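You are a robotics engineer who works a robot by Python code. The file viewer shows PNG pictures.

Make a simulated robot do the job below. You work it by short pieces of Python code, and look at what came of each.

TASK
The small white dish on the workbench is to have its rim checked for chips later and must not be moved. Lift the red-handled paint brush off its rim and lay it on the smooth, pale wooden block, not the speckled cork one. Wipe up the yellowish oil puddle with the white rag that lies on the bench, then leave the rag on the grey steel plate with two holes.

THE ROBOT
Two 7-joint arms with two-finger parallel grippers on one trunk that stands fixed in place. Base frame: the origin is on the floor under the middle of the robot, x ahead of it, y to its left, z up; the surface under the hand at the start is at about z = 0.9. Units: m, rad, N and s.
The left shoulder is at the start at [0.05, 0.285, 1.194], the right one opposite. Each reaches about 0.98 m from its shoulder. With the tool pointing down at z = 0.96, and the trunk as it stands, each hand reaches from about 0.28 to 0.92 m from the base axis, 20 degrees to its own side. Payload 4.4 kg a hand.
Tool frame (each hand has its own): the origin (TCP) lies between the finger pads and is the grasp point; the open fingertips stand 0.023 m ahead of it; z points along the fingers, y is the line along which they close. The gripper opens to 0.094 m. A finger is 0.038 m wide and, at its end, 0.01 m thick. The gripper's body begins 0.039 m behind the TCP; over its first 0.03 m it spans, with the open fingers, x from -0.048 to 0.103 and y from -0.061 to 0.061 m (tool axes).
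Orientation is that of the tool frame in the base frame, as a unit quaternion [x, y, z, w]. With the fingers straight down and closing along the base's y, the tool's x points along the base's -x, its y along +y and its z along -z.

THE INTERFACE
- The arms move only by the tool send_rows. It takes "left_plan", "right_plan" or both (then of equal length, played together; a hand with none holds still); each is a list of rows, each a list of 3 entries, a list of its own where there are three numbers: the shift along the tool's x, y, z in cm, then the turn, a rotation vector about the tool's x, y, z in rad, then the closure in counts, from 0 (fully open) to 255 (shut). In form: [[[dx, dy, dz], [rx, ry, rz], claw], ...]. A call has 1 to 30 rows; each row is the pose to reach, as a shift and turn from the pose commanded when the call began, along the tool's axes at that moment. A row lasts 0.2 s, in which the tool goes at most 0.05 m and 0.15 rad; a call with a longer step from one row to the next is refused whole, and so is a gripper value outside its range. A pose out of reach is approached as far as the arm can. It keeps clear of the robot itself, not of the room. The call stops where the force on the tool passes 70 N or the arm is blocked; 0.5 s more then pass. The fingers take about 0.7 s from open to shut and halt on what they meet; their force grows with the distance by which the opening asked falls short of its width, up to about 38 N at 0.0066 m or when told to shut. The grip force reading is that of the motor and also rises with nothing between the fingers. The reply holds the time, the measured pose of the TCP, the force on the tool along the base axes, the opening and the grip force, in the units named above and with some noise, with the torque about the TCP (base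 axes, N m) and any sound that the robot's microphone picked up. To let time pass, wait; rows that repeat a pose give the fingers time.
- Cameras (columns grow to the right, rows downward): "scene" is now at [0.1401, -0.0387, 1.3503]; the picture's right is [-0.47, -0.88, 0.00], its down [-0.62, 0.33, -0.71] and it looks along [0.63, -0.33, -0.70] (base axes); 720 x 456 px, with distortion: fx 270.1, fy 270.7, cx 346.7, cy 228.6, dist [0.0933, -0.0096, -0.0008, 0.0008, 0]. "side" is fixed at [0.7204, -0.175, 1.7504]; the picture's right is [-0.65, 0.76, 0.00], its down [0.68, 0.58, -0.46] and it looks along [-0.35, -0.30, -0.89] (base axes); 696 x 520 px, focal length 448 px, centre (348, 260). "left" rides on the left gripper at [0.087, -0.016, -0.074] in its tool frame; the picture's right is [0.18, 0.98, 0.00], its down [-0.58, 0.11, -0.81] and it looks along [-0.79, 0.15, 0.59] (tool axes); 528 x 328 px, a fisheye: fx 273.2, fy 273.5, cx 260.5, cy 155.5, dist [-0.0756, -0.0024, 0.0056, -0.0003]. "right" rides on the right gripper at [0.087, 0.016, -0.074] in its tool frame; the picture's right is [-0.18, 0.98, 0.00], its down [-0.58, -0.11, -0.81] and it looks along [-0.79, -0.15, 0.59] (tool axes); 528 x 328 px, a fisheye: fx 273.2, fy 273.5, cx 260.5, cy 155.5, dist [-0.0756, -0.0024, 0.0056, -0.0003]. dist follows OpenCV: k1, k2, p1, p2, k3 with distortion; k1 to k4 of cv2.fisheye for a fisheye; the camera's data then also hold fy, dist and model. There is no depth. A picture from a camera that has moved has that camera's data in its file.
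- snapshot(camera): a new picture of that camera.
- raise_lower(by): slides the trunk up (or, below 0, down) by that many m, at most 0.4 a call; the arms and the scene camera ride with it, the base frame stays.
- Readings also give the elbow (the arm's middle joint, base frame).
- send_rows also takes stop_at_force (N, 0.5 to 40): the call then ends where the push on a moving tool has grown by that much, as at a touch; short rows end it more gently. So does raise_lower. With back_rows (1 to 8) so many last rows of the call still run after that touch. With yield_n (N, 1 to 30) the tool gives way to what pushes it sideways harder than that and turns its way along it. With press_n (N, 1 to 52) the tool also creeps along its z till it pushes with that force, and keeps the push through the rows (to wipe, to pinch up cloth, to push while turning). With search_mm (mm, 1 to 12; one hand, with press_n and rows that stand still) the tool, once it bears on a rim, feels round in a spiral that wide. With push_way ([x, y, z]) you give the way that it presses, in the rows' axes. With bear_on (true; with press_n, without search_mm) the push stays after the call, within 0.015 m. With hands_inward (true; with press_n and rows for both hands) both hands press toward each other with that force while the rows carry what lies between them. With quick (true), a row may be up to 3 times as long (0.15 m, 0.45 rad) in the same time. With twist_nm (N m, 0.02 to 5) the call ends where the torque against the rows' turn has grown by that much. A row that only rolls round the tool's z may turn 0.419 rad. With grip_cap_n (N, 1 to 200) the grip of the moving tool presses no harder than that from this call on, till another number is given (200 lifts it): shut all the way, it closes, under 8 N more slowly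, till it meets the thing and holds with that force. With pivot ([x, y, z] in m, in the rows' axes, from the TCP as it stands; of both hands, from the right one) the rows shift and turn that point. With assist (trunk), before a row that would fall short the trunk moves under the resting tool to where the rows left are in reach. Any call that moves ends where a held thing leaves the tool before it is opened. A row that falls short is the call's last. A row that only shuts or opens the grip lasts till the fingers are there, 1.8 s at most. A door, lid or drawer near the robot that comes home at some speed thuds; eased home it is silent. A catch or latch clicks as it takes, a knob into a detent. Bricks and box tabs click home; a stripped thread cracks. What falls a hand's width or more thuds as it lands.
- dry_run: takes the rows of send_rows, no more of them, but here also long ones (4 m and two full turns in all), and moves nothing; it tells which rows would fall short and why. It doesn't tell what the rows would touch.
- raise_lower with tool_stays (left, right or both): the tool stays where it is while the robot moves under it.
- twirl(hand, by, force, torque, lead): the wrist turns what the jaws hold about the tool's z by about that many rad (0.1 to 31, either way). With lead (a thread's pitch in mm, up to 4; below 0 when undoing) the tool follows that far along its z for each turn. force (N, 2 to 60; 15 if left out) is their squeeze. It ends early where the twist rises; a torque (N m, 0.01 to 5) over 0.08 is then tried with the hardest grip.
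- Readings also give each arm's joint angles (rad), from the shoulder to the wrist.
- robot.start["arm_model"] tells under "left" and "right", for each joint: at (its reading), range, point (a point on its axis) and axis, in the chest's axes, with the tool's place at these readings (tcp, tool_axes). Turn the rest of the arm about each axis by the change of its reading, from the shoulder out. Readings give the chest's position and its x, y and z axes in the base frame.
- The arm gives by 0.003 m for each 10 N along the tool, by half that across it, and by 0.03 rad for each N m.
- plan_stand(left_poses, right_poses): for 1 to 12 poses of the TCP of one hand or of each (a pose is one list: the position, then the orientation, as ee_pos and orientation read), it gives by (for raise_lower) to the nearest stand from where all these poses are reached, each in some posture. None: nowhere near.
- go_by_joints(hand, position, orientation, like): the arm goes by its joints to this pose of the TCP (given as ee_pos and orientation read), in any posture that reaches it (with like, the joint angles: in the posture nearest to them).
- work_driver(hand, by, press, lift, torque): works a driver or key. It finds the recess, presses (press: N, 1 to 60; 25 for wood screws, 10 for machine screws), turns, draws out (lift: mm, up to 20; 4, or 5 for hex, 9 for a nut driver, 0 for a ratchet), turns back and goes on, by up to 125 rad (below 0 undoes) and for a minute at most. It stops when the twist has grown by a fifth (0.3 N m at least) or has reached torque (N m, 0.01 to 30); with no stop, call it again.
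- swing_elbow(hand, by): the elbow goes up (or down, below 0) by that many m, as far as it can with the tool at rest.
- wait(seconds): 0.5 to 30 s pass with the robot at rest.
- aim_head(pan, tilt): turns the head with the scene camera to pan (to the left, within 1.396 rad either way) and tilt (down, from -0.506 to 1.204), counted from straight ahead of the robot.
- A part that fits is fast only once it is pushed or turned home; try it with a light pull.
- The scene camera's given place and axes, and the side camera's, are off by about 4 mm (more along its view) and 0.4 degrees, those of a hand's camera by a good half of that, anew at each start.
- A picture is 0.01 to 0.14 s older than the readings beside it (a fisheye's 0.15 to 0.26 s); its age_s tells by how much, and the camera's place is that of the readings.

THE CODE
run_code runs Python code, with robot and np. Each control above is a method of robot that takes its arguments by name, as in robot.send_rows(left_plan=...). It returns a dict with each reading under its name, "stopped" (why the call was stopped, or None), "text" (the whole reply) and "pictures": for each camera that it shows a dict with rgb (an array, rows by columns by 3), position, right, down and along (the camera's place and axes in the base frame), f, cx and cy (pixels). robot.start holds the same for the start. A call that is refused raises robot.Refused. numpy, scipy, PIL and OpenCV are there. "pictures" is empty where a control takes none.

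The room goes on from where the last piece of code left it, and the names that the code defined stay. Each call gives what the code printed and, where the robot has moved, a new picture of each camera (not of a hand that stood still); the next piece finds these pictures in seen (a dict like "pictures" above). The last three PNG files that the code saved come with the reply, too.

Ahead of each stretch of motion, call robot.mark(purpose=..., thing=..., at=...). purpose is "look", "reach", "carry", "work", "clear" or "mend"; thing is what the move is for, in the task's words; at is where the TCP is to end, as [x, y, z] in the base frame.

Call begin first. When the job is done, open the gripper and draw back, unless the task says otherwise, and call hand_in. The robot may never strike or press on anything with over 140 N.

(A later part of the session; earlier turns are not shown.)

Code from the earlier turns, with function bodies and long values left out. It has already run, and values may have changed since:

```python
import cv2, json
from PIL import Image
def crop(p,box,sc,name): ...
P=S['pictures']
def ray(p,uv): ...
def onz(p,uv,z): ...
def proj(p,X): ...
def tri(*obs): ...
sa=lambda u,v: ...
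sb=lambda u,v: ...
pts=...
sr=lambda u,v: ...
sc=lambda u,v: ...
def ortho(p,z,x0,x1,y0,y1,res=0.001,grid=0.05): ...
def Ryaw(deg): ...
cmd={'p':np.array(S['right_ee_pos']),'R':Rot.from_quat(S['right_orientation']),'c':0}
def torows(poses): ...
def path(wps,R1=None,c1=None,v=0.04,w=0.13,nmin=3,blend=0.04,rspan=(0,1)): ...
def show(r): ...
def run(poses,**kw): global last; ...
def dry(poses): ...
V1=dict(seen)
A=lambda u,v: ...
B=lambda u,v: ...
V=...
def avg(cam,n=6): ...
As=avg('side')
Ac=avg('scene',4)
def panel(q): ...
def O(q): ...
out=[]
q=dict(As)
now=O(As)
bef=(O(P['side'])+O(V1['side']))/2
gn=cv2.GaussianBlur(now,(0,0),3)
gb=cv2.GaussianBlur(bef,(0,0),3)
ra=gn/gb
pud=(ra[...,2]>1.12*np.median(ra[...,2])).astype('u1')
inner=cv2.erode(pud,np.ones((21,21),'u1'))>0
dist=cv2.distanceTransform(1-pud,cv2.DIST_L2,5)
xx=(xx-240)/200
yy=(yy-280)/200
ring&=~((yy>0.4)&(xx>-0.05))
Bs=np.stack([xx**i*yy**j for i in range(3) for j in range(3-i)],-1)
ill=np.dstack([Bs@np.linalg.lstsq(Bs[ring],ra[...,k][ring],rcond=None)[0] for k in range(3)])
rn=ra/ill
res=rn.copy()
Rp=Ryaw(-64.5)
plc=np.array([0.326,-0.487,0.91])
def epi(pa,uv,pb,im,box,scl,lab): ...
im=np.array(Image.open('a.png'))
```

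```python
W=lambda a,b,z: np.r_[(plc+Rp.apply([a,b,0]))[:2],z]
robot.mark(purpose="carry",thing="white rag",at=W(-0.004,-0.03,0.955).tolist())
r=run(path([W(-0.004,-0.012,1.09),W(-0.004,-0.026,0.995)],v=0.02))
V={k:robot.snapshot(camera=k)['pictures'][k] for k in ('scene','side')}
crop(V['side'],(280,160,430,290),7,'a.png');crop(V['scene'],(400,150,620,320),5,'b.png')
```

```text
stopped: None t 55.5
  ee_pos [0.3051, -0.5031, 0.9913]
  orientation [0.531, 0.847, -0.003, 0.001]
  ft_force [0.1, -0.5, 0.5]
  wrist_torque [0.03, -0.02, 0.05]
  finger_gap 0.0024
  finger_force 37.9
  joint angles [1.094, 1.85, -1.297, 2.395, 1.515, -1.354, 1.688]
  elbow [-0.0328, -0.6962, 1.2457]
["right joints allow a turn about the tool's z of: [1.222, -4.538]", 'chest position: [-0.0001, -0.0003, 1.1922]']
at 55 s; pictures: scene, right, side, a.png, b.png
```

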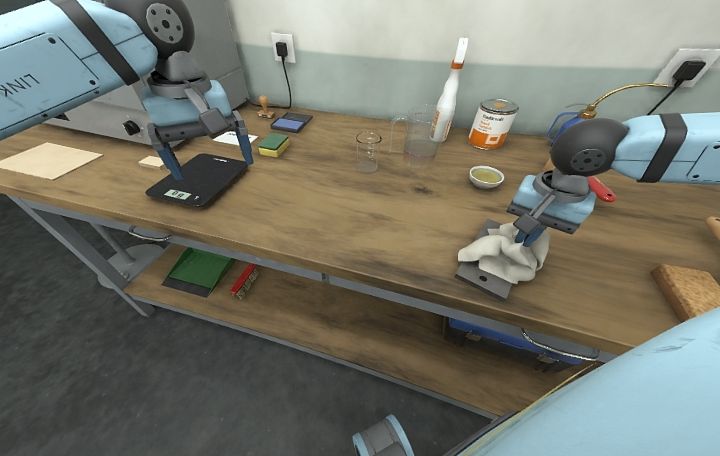

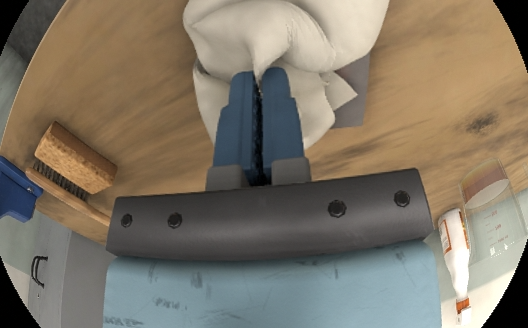

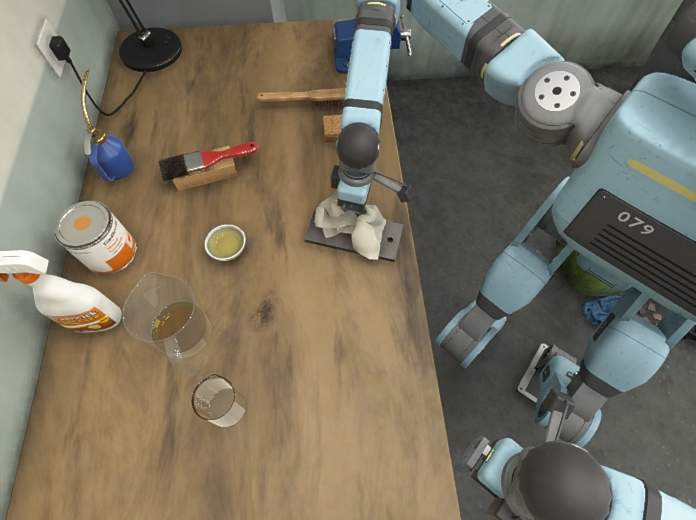

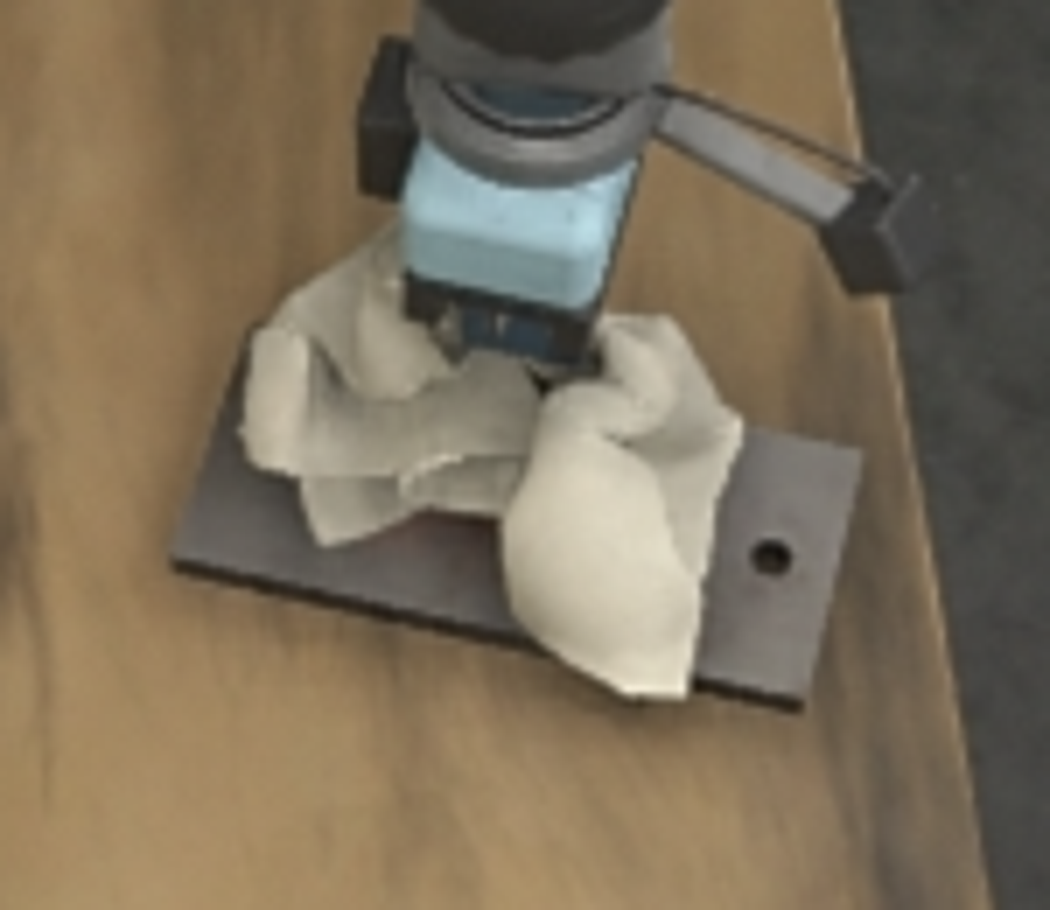

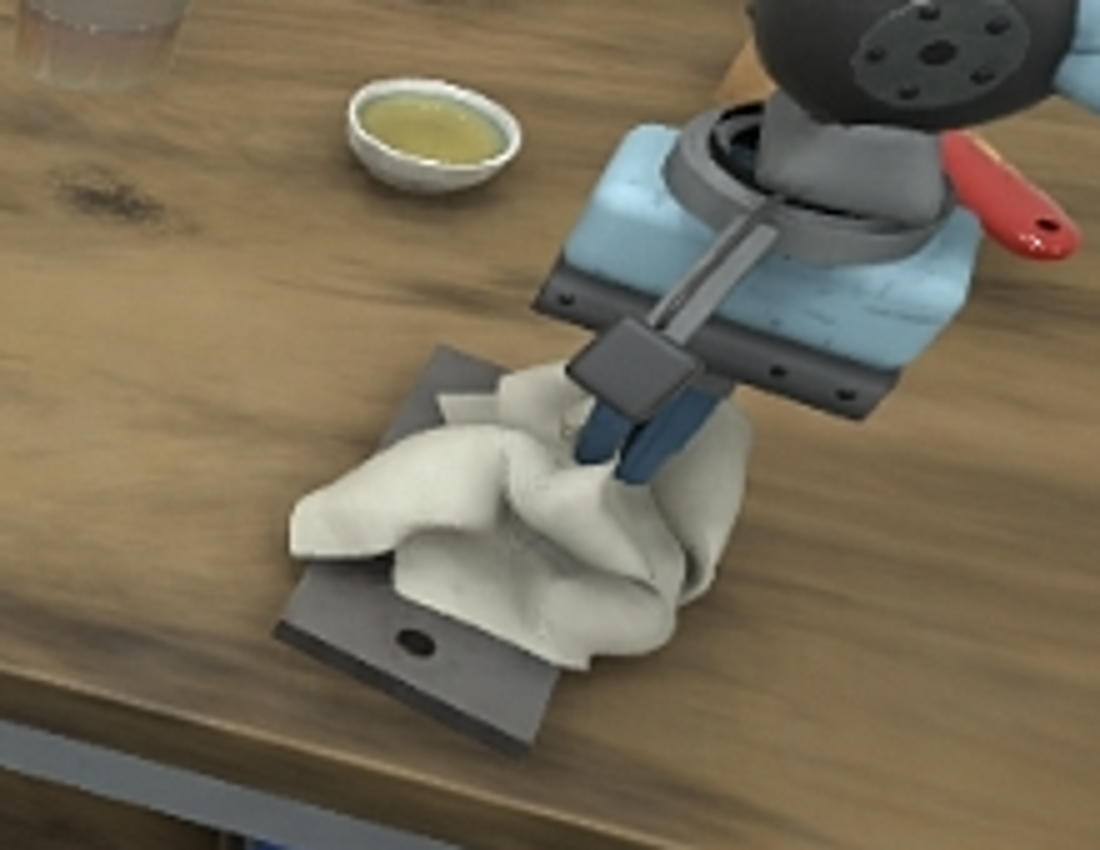

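```python
robot.mark(purpose="carry",thing="white rag",at=W(0.0,0.003,0.965).tolist())
r=run(path([W(-0.001,0.0,0.988),W(0.0,0.003,0.965)],v=0.01,blend=0.015),stop_at_force=4)
V={k:robot.snapshot(camera=k)['pictures'][k] for k in ('scene','side')}
crop(V['side'],(280,160,430,290),7,'a.png');crop(V['scene'],(400,150,620,320),5,'b.png')
```

```text
stopped: None t 57.8
  ee_pos [0.3294, -0.4864, 0.9617]
  orientation [0.531, 0.847, -0.003, 0.001]
  ft_force [-0.2, 0.1, 0.4]
  wrist_torque [0.01, -0.02, 0.06]
  finger_gap 0.0024
  finger_force 37.9
  joint angles [1.049, 1.74, -1.314, 2.356, 1.442, -1.332, 1.763]
  elbow [0.0086, -0.7026, 1.2201]
["right joints allow a turn about the tool's z of: [1.222, -4.712]", 'chest position: [0.0, -0.0004, 1.1922]']
at 58 s; pictures: scene, right, side, a.png, b.png
```

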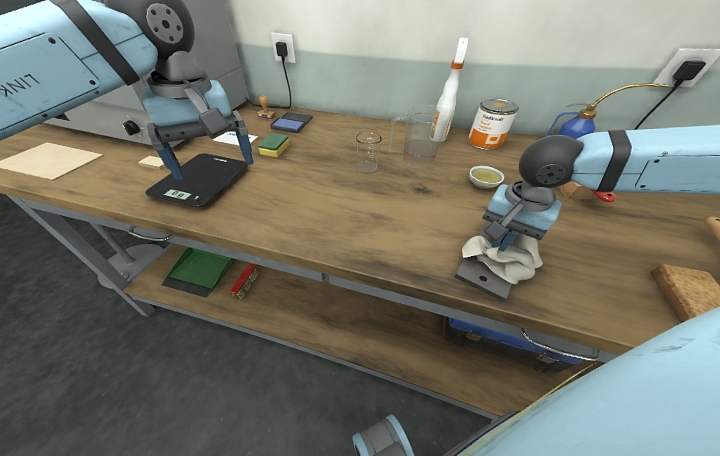

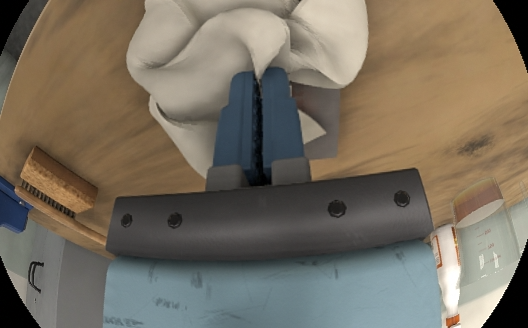

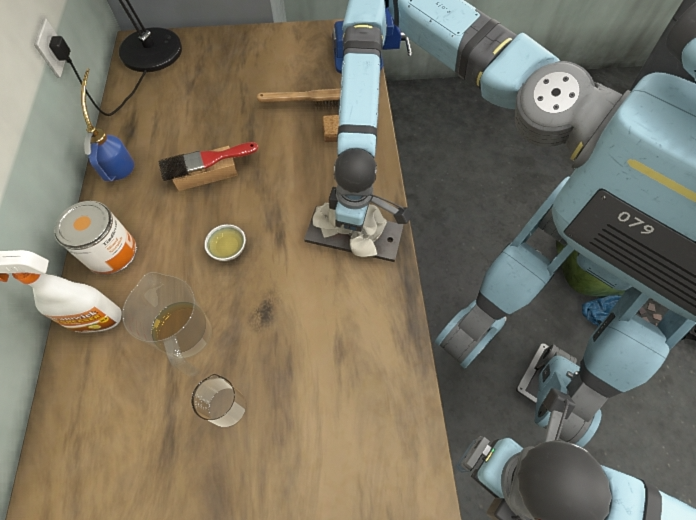

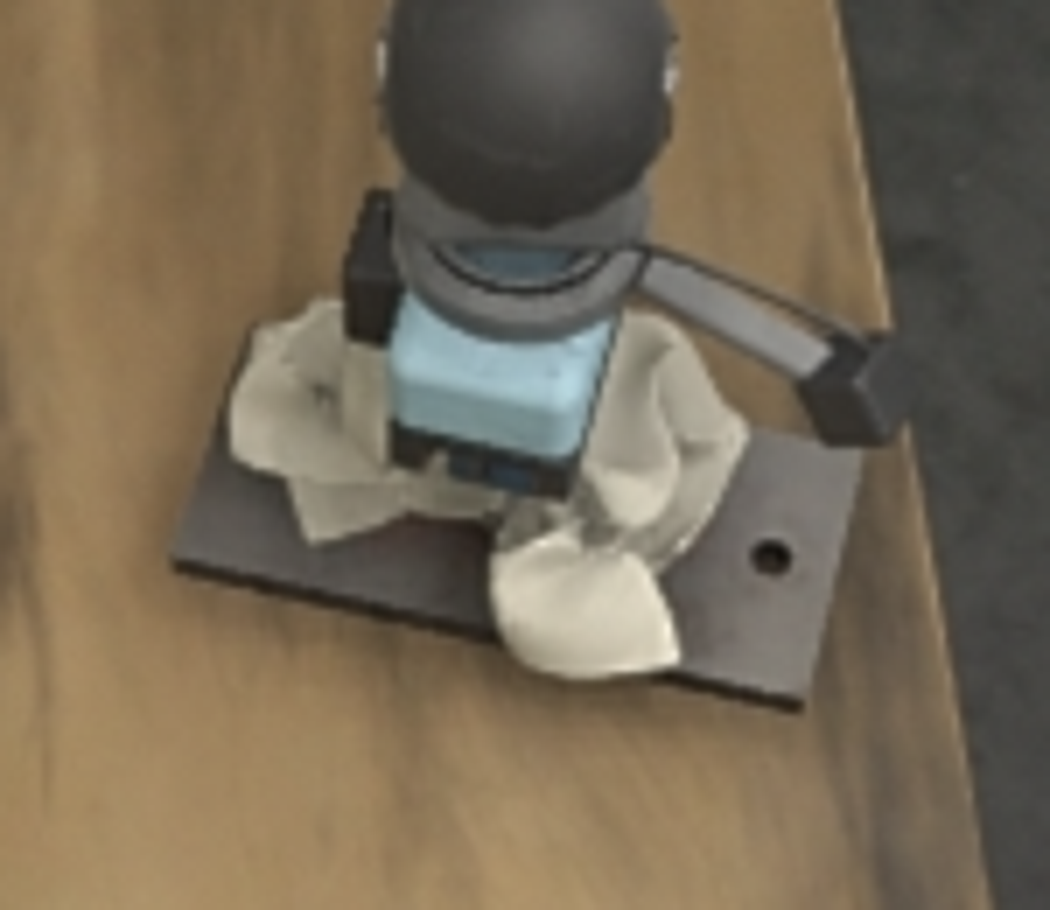

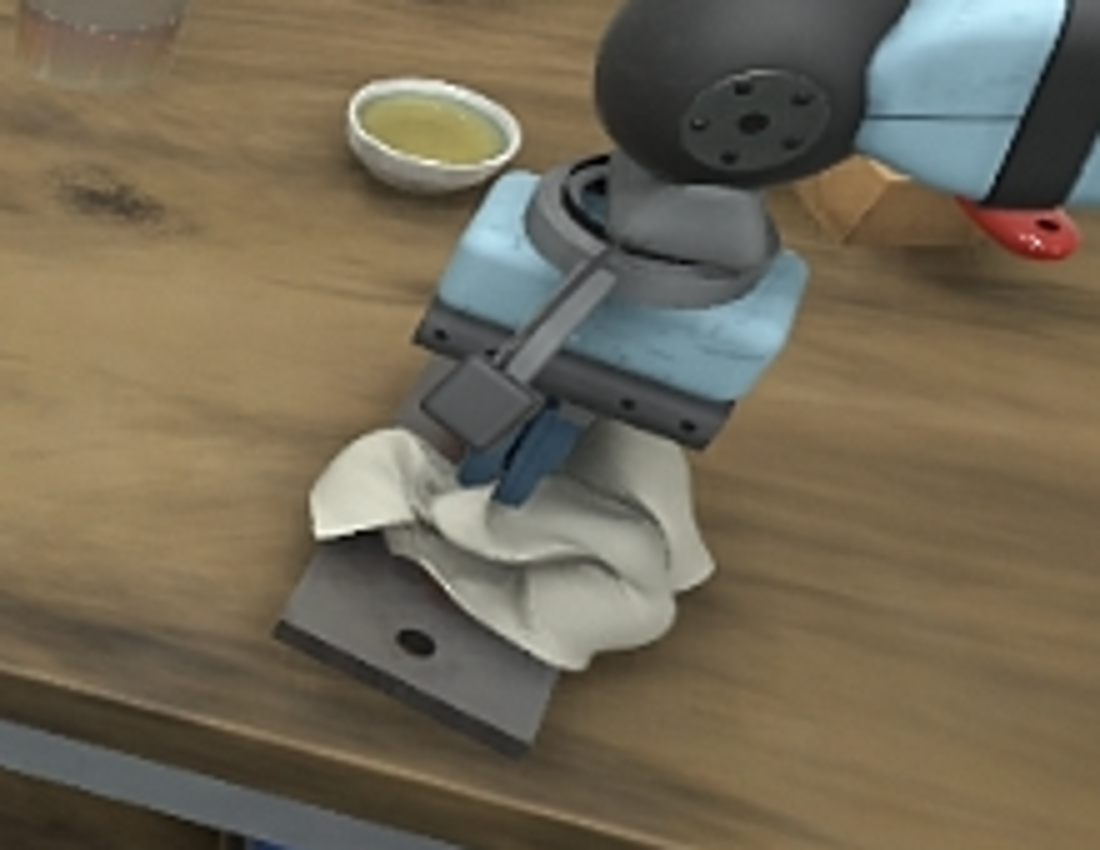

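```python
robot.mark(purpose="carry",thing="white rag",at=W(0.003,0.024,0.951).tolist())
r=run(path([W(0.001,0.009,0.953),W(0.003,0.024,0.951)],v=0.008,blend=0.008),stop_at_force=5)
V={k:robot.snapshot(camera=k)['pictures'][k] for k in ('scene','side')}
crop(V['side'],(280,160,430,290),7,'a.png');crop(V['scene'],(400,150,620,320),5,'b.png')
```

```text
stopped: None t 59.6
  ee_pos [0.3482, -0.4756, 0.9483]
  orientation [0.531, 0.847, -0.003, 0.001]
  ft_force [-0.3, -0.4, 1.0]
  wrist_torque [-0.01, 0.02, 0.03]
  finger_gap 0.0024
  finger_force 38.1
  joint angles [1.033, 1.665, -1.314, 2.327, 1.408, -1.34, 1.806]
  elbow [0.0351, -0.7049, 1.2055]
["right joints allow a turn about the tool's z of: [1.047, -4.712]", 'chest position: [-0.0002, -0.0002, 1.1922]']
at 60 s; pictures: scene, right, side, a.png, b.png
```

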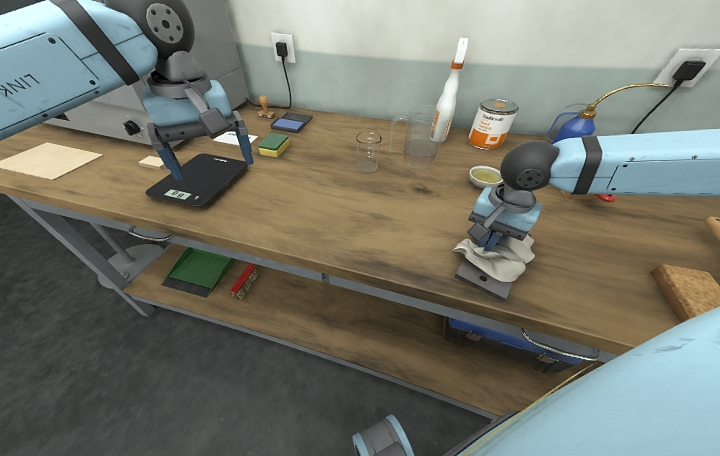

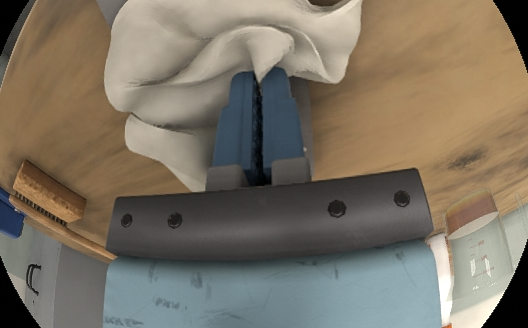

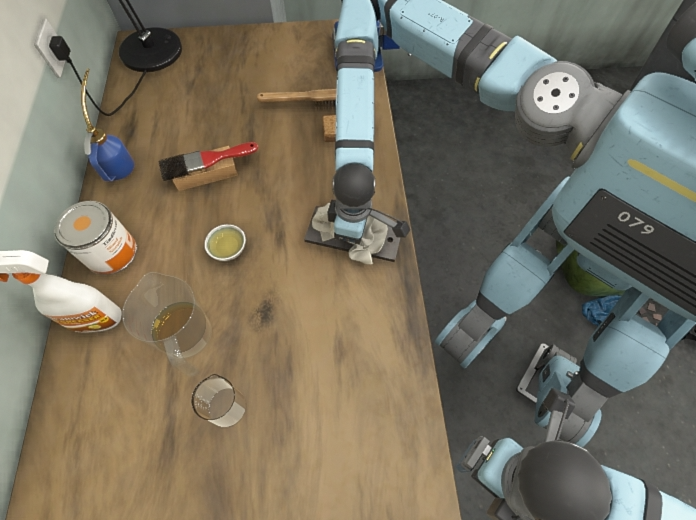

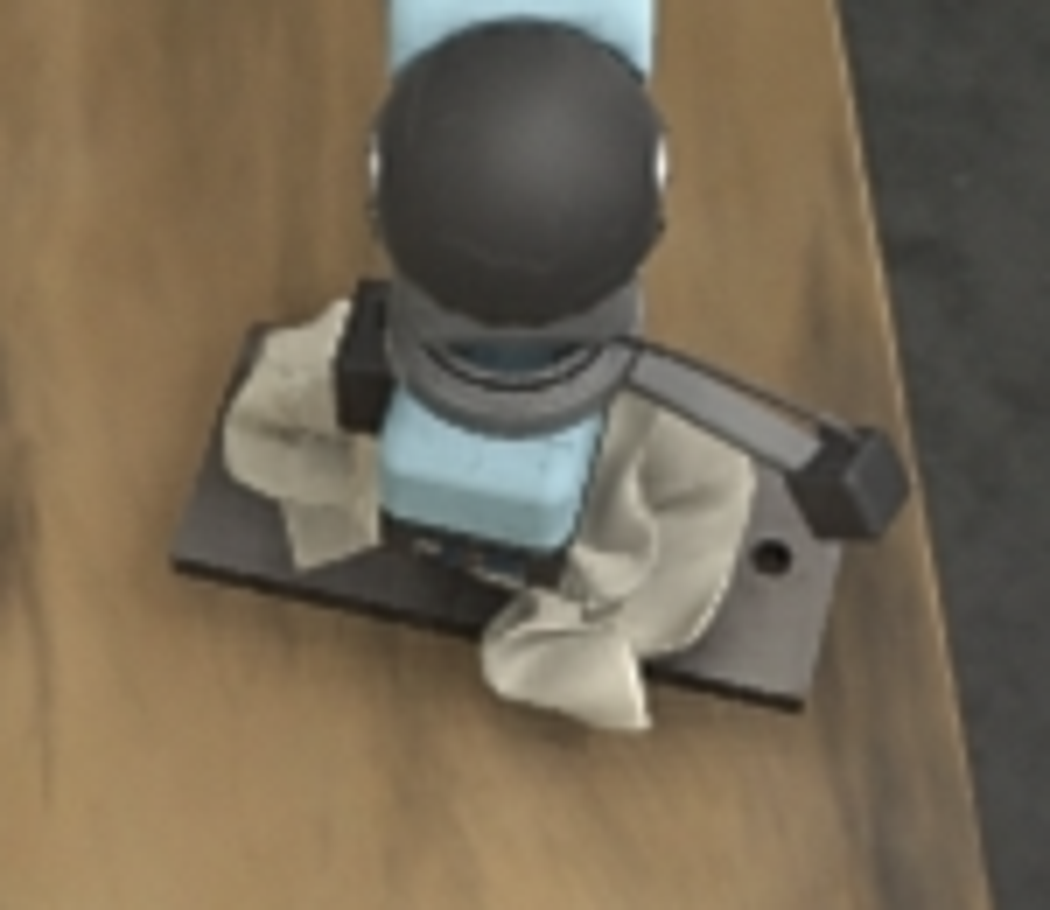

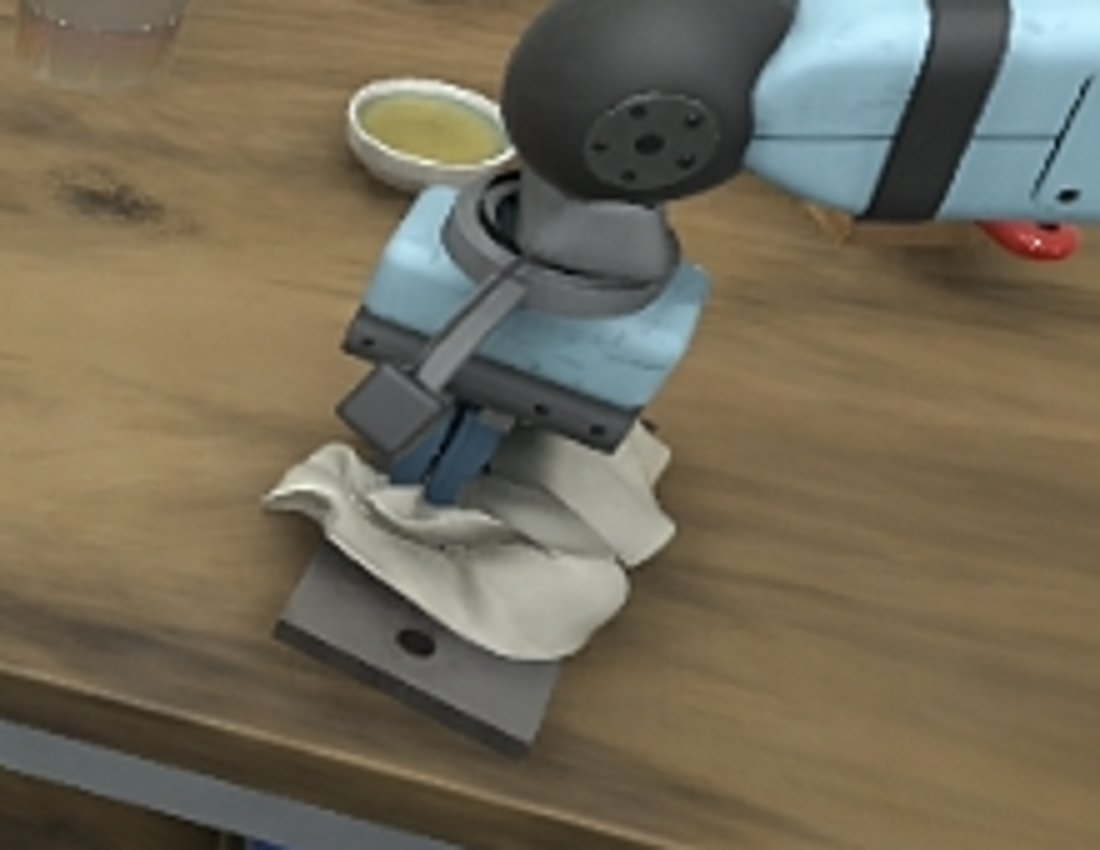

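```python
p=cmd['p'].copy();R=cmd['R']
end=p+np.array([-0.02,-0.03,0.17])
robot.mark(purpose="clear",thing="white rag",at=end.tolist())
pl=[(p,R,215),(p+[0,0,0.002],R,185),(p+[0,0,0.008],R,165),(p+[0,0,0.02],R,145),(p+[0,0,0.037],R,120),(p+[0,0,0.06],R,90),(p+[-0.002,-0.003,0.09],R,55),(p+[-0.008,-0.012,0.125],R,20),(p+[-0.016,-0.024,0.155],R,0),(end,R,0)]
r=run(pl)
V={k:robot.snapshot(camera=k)['pictures'][k] for k in ('scene','side')}
crop(V['side'],(280,160,430,290),7,'a.png');crop(V['scene'],(400,150,620,320),5,'b.png')
d=np.abs(V['side']['rgb'].astype(int)-P['side']['rgb'].astype(int));Image.fromarray(cv2.resize(np.clip(d*4,0,255).astype('u1'),None,fx=1.7,fy=1.7)).save('c.png')
```

```text
stopped: None t 62.4
  ee_pos [0.3268, -0.5037, 1.118]
  orientation [0.53, 0.848, -0.001, 0.003]
  ft_force [-0.5, -0.5, 0.7]
  wrist_torque [-0.04, 0.02, -0.03]
  finger_gap 0.0938
  finger_force 0.0
  joint angles [1.309, 1.787, -1.072, 2.327, 1.772, -1.705, 1.684]
  elbow [-0.0188, -0.7006, 1.2207]
["right joints allow a turn about the tool's z of: [1.222, -4.712]", 'chest position: [0.0009, 0.0009, 1.1928]']
at 62 s; pictures: scene, right, side, a.png, b.png, c.png
```

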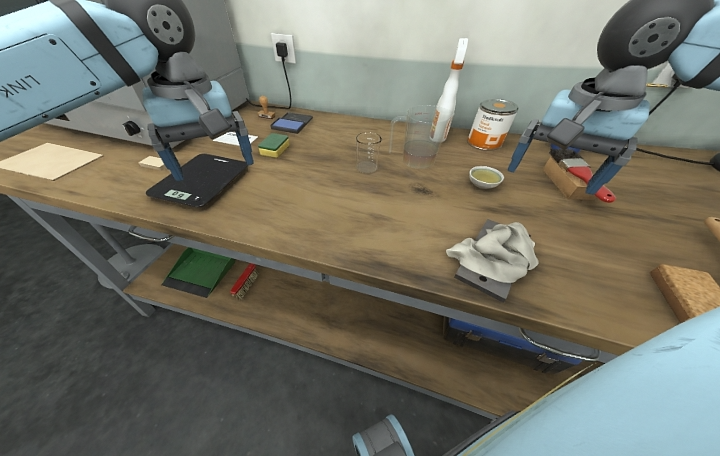

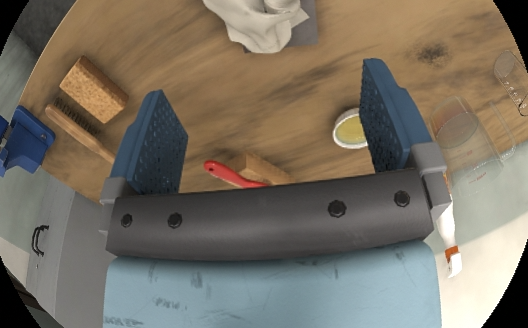

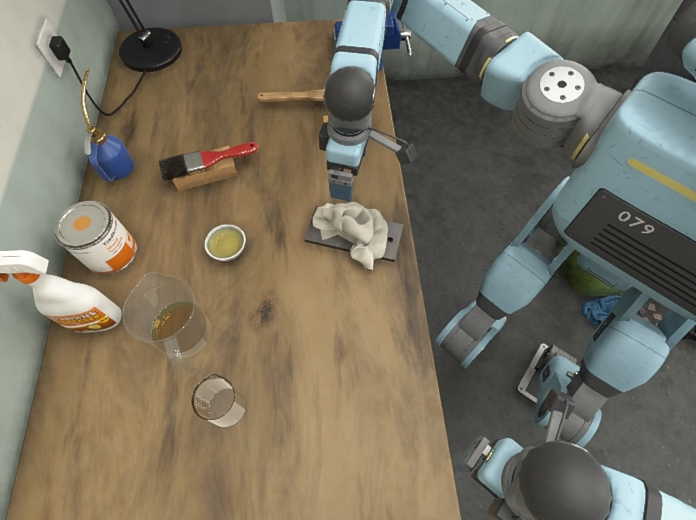

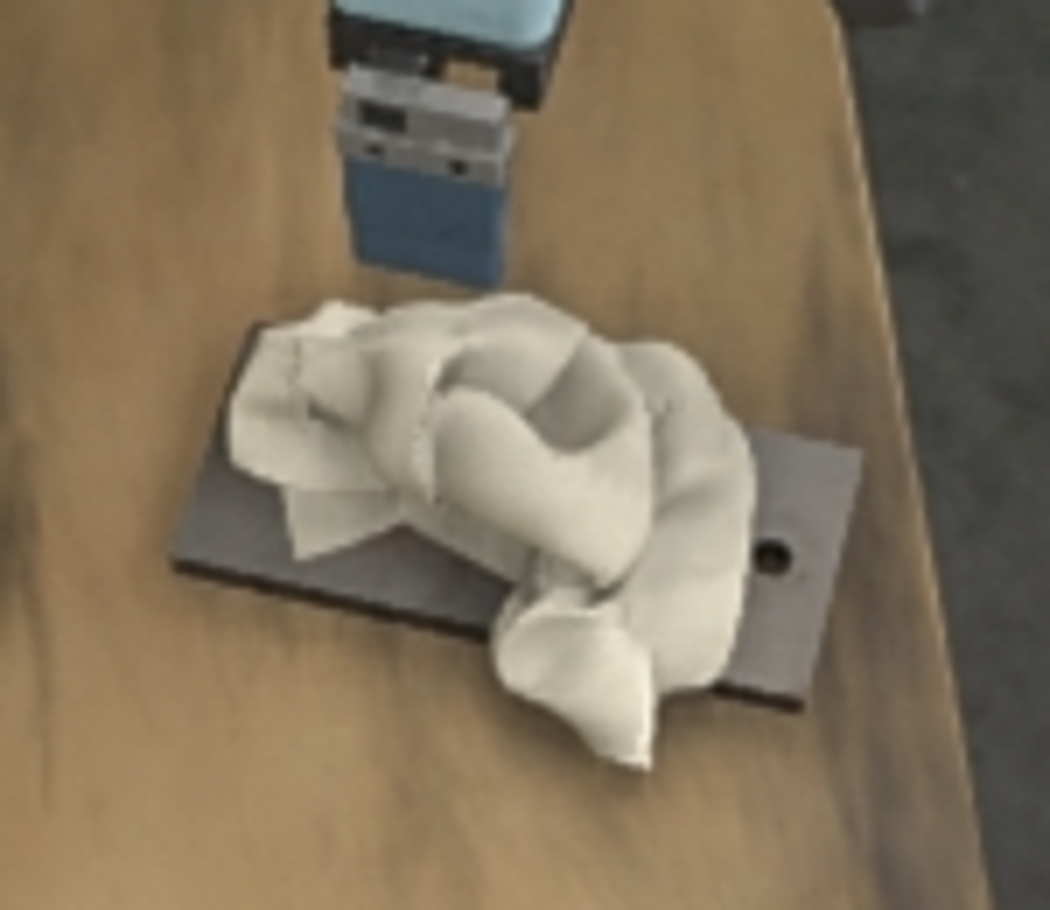

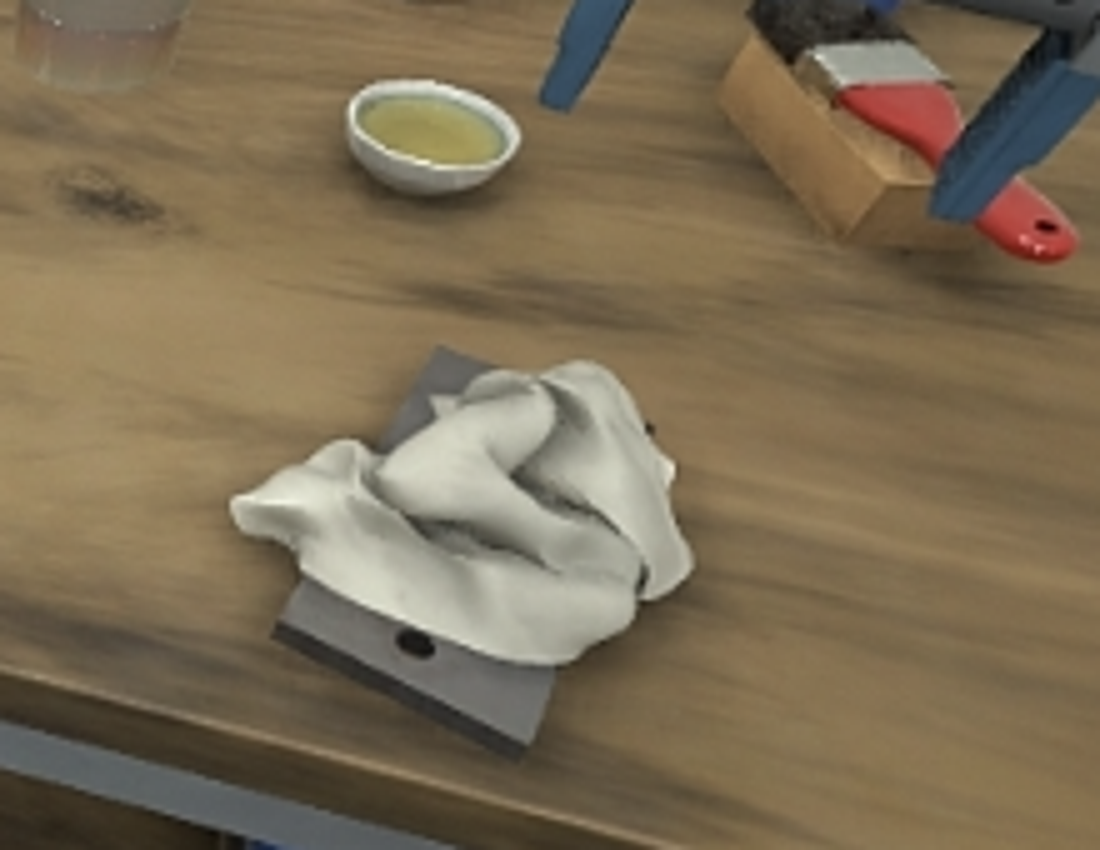

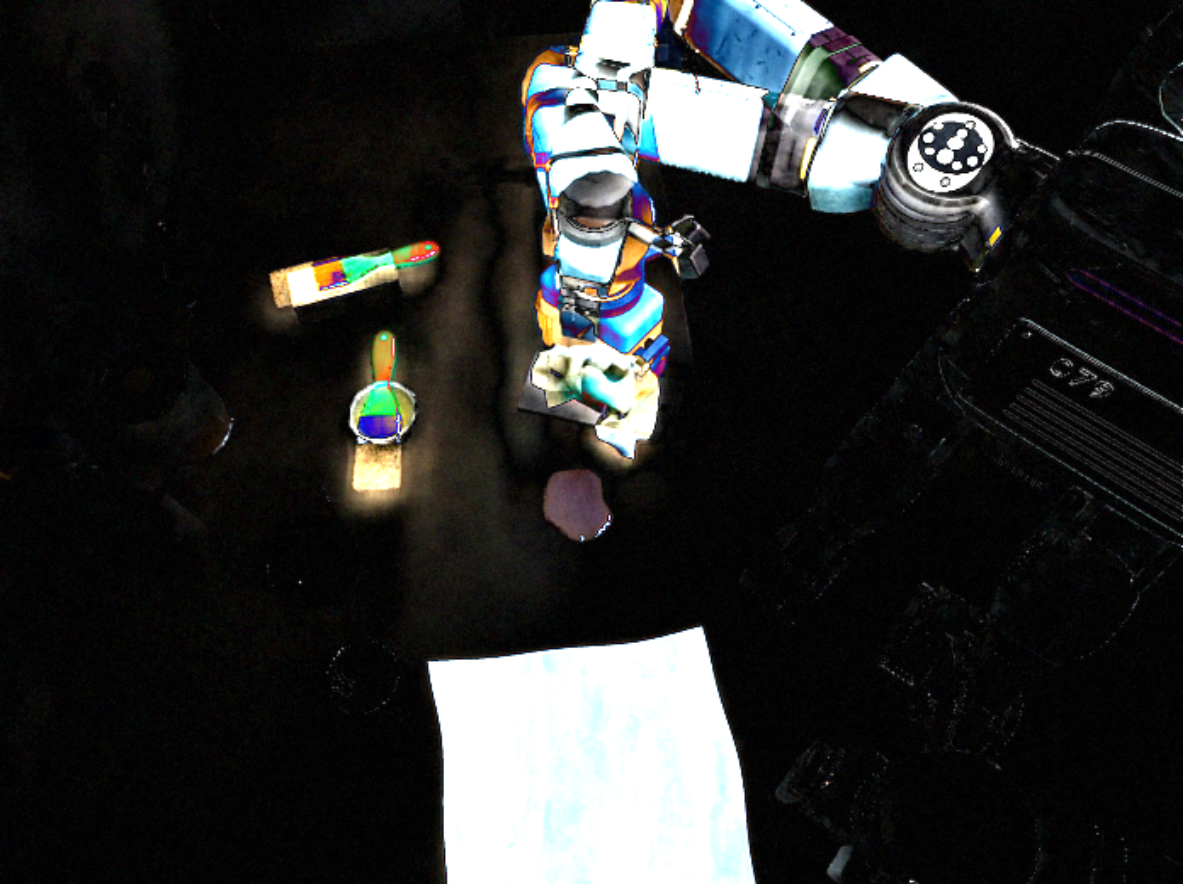

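```python
N=robot.snapshot(camera='side')['pictures']['side']
f=lambda q:cv2.resize(q['rgb'][215:270,198:253],None,fx=10,fy=10,interpolation=cv2.INTER_CUBIC)
a,b=f(P['side']),f(N)
m=np.ones((550,550),bool);m[:,130:400]=False;m[:60]=False;m[-60:]=False;m[:,:30]=False;m[:,-30:]=False
best=sorted((np.abs(np.roll(a,(dy,dx),(0,1)).astype(int)-b)[m].mean(),dx/10,dy/10) for dx in range(-15,16) for dy in range(-15,16,2))[:3];print(best,'px; 1 px = 2.2 mm')
Image.fromarray(np.hstack([a,b])).save('a.png');crop(N,(140,120,440,360),4,'b.png')
```

```text
[(np.float64(17.065313601127556), 0.0, 0.1), (np.float64(17.144785059901338), 0.0, -0.1), (np.float64(17.2076673713883), 0.1, -0.1)] px; 1 px = 2.2 mm
at 62 s; pictures: a.png, b.png
```

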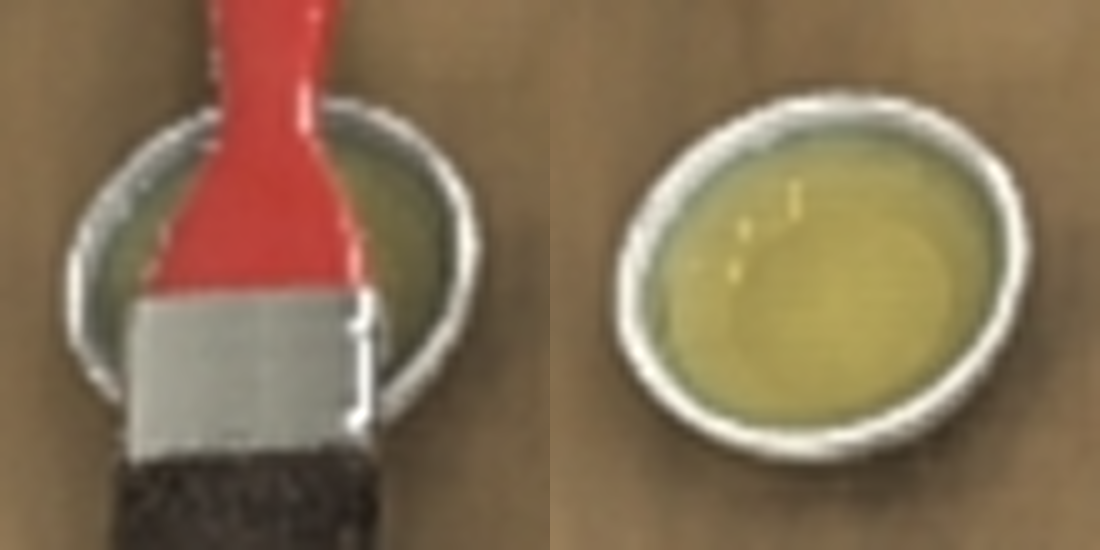

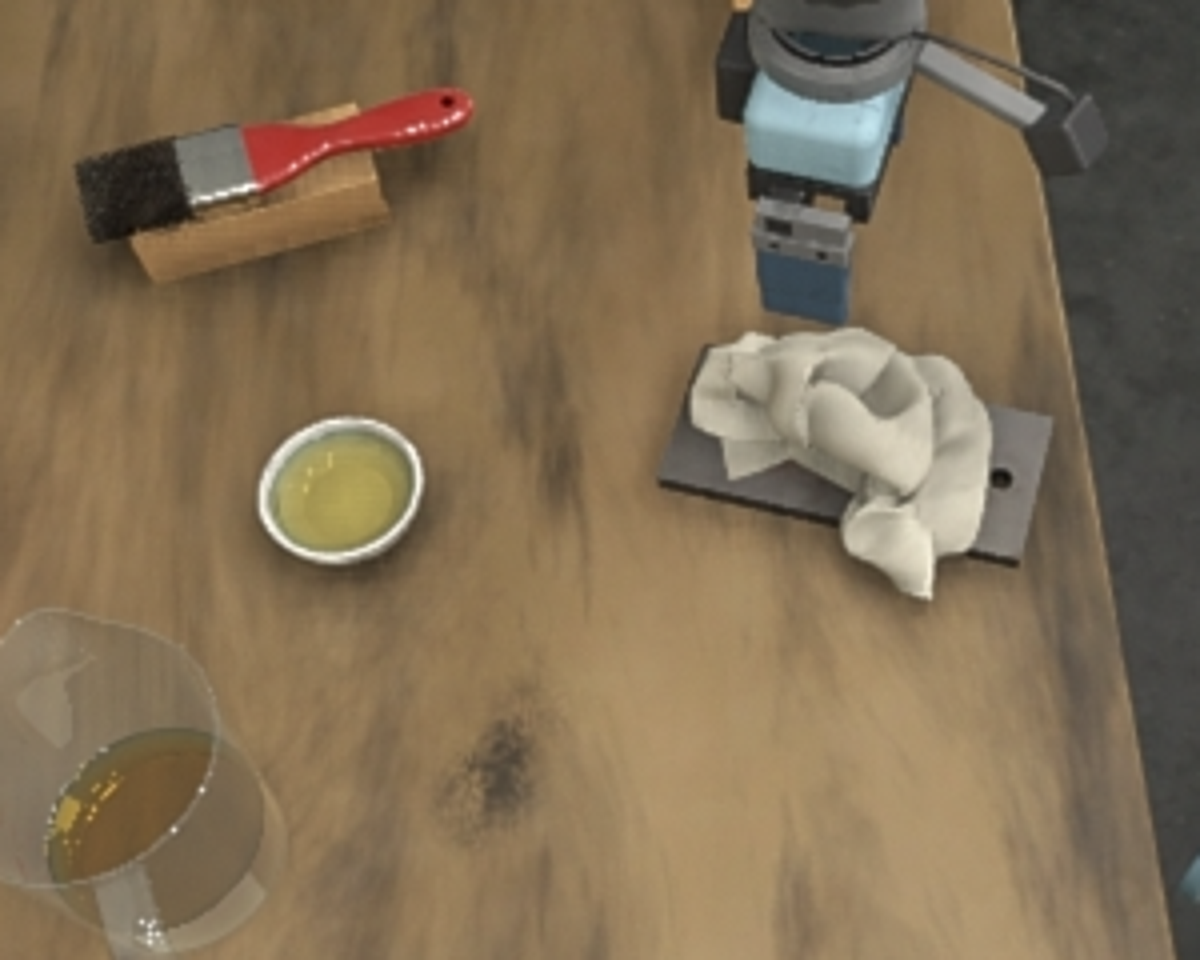

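Request:
hand_in()

```text
Handed in.
```

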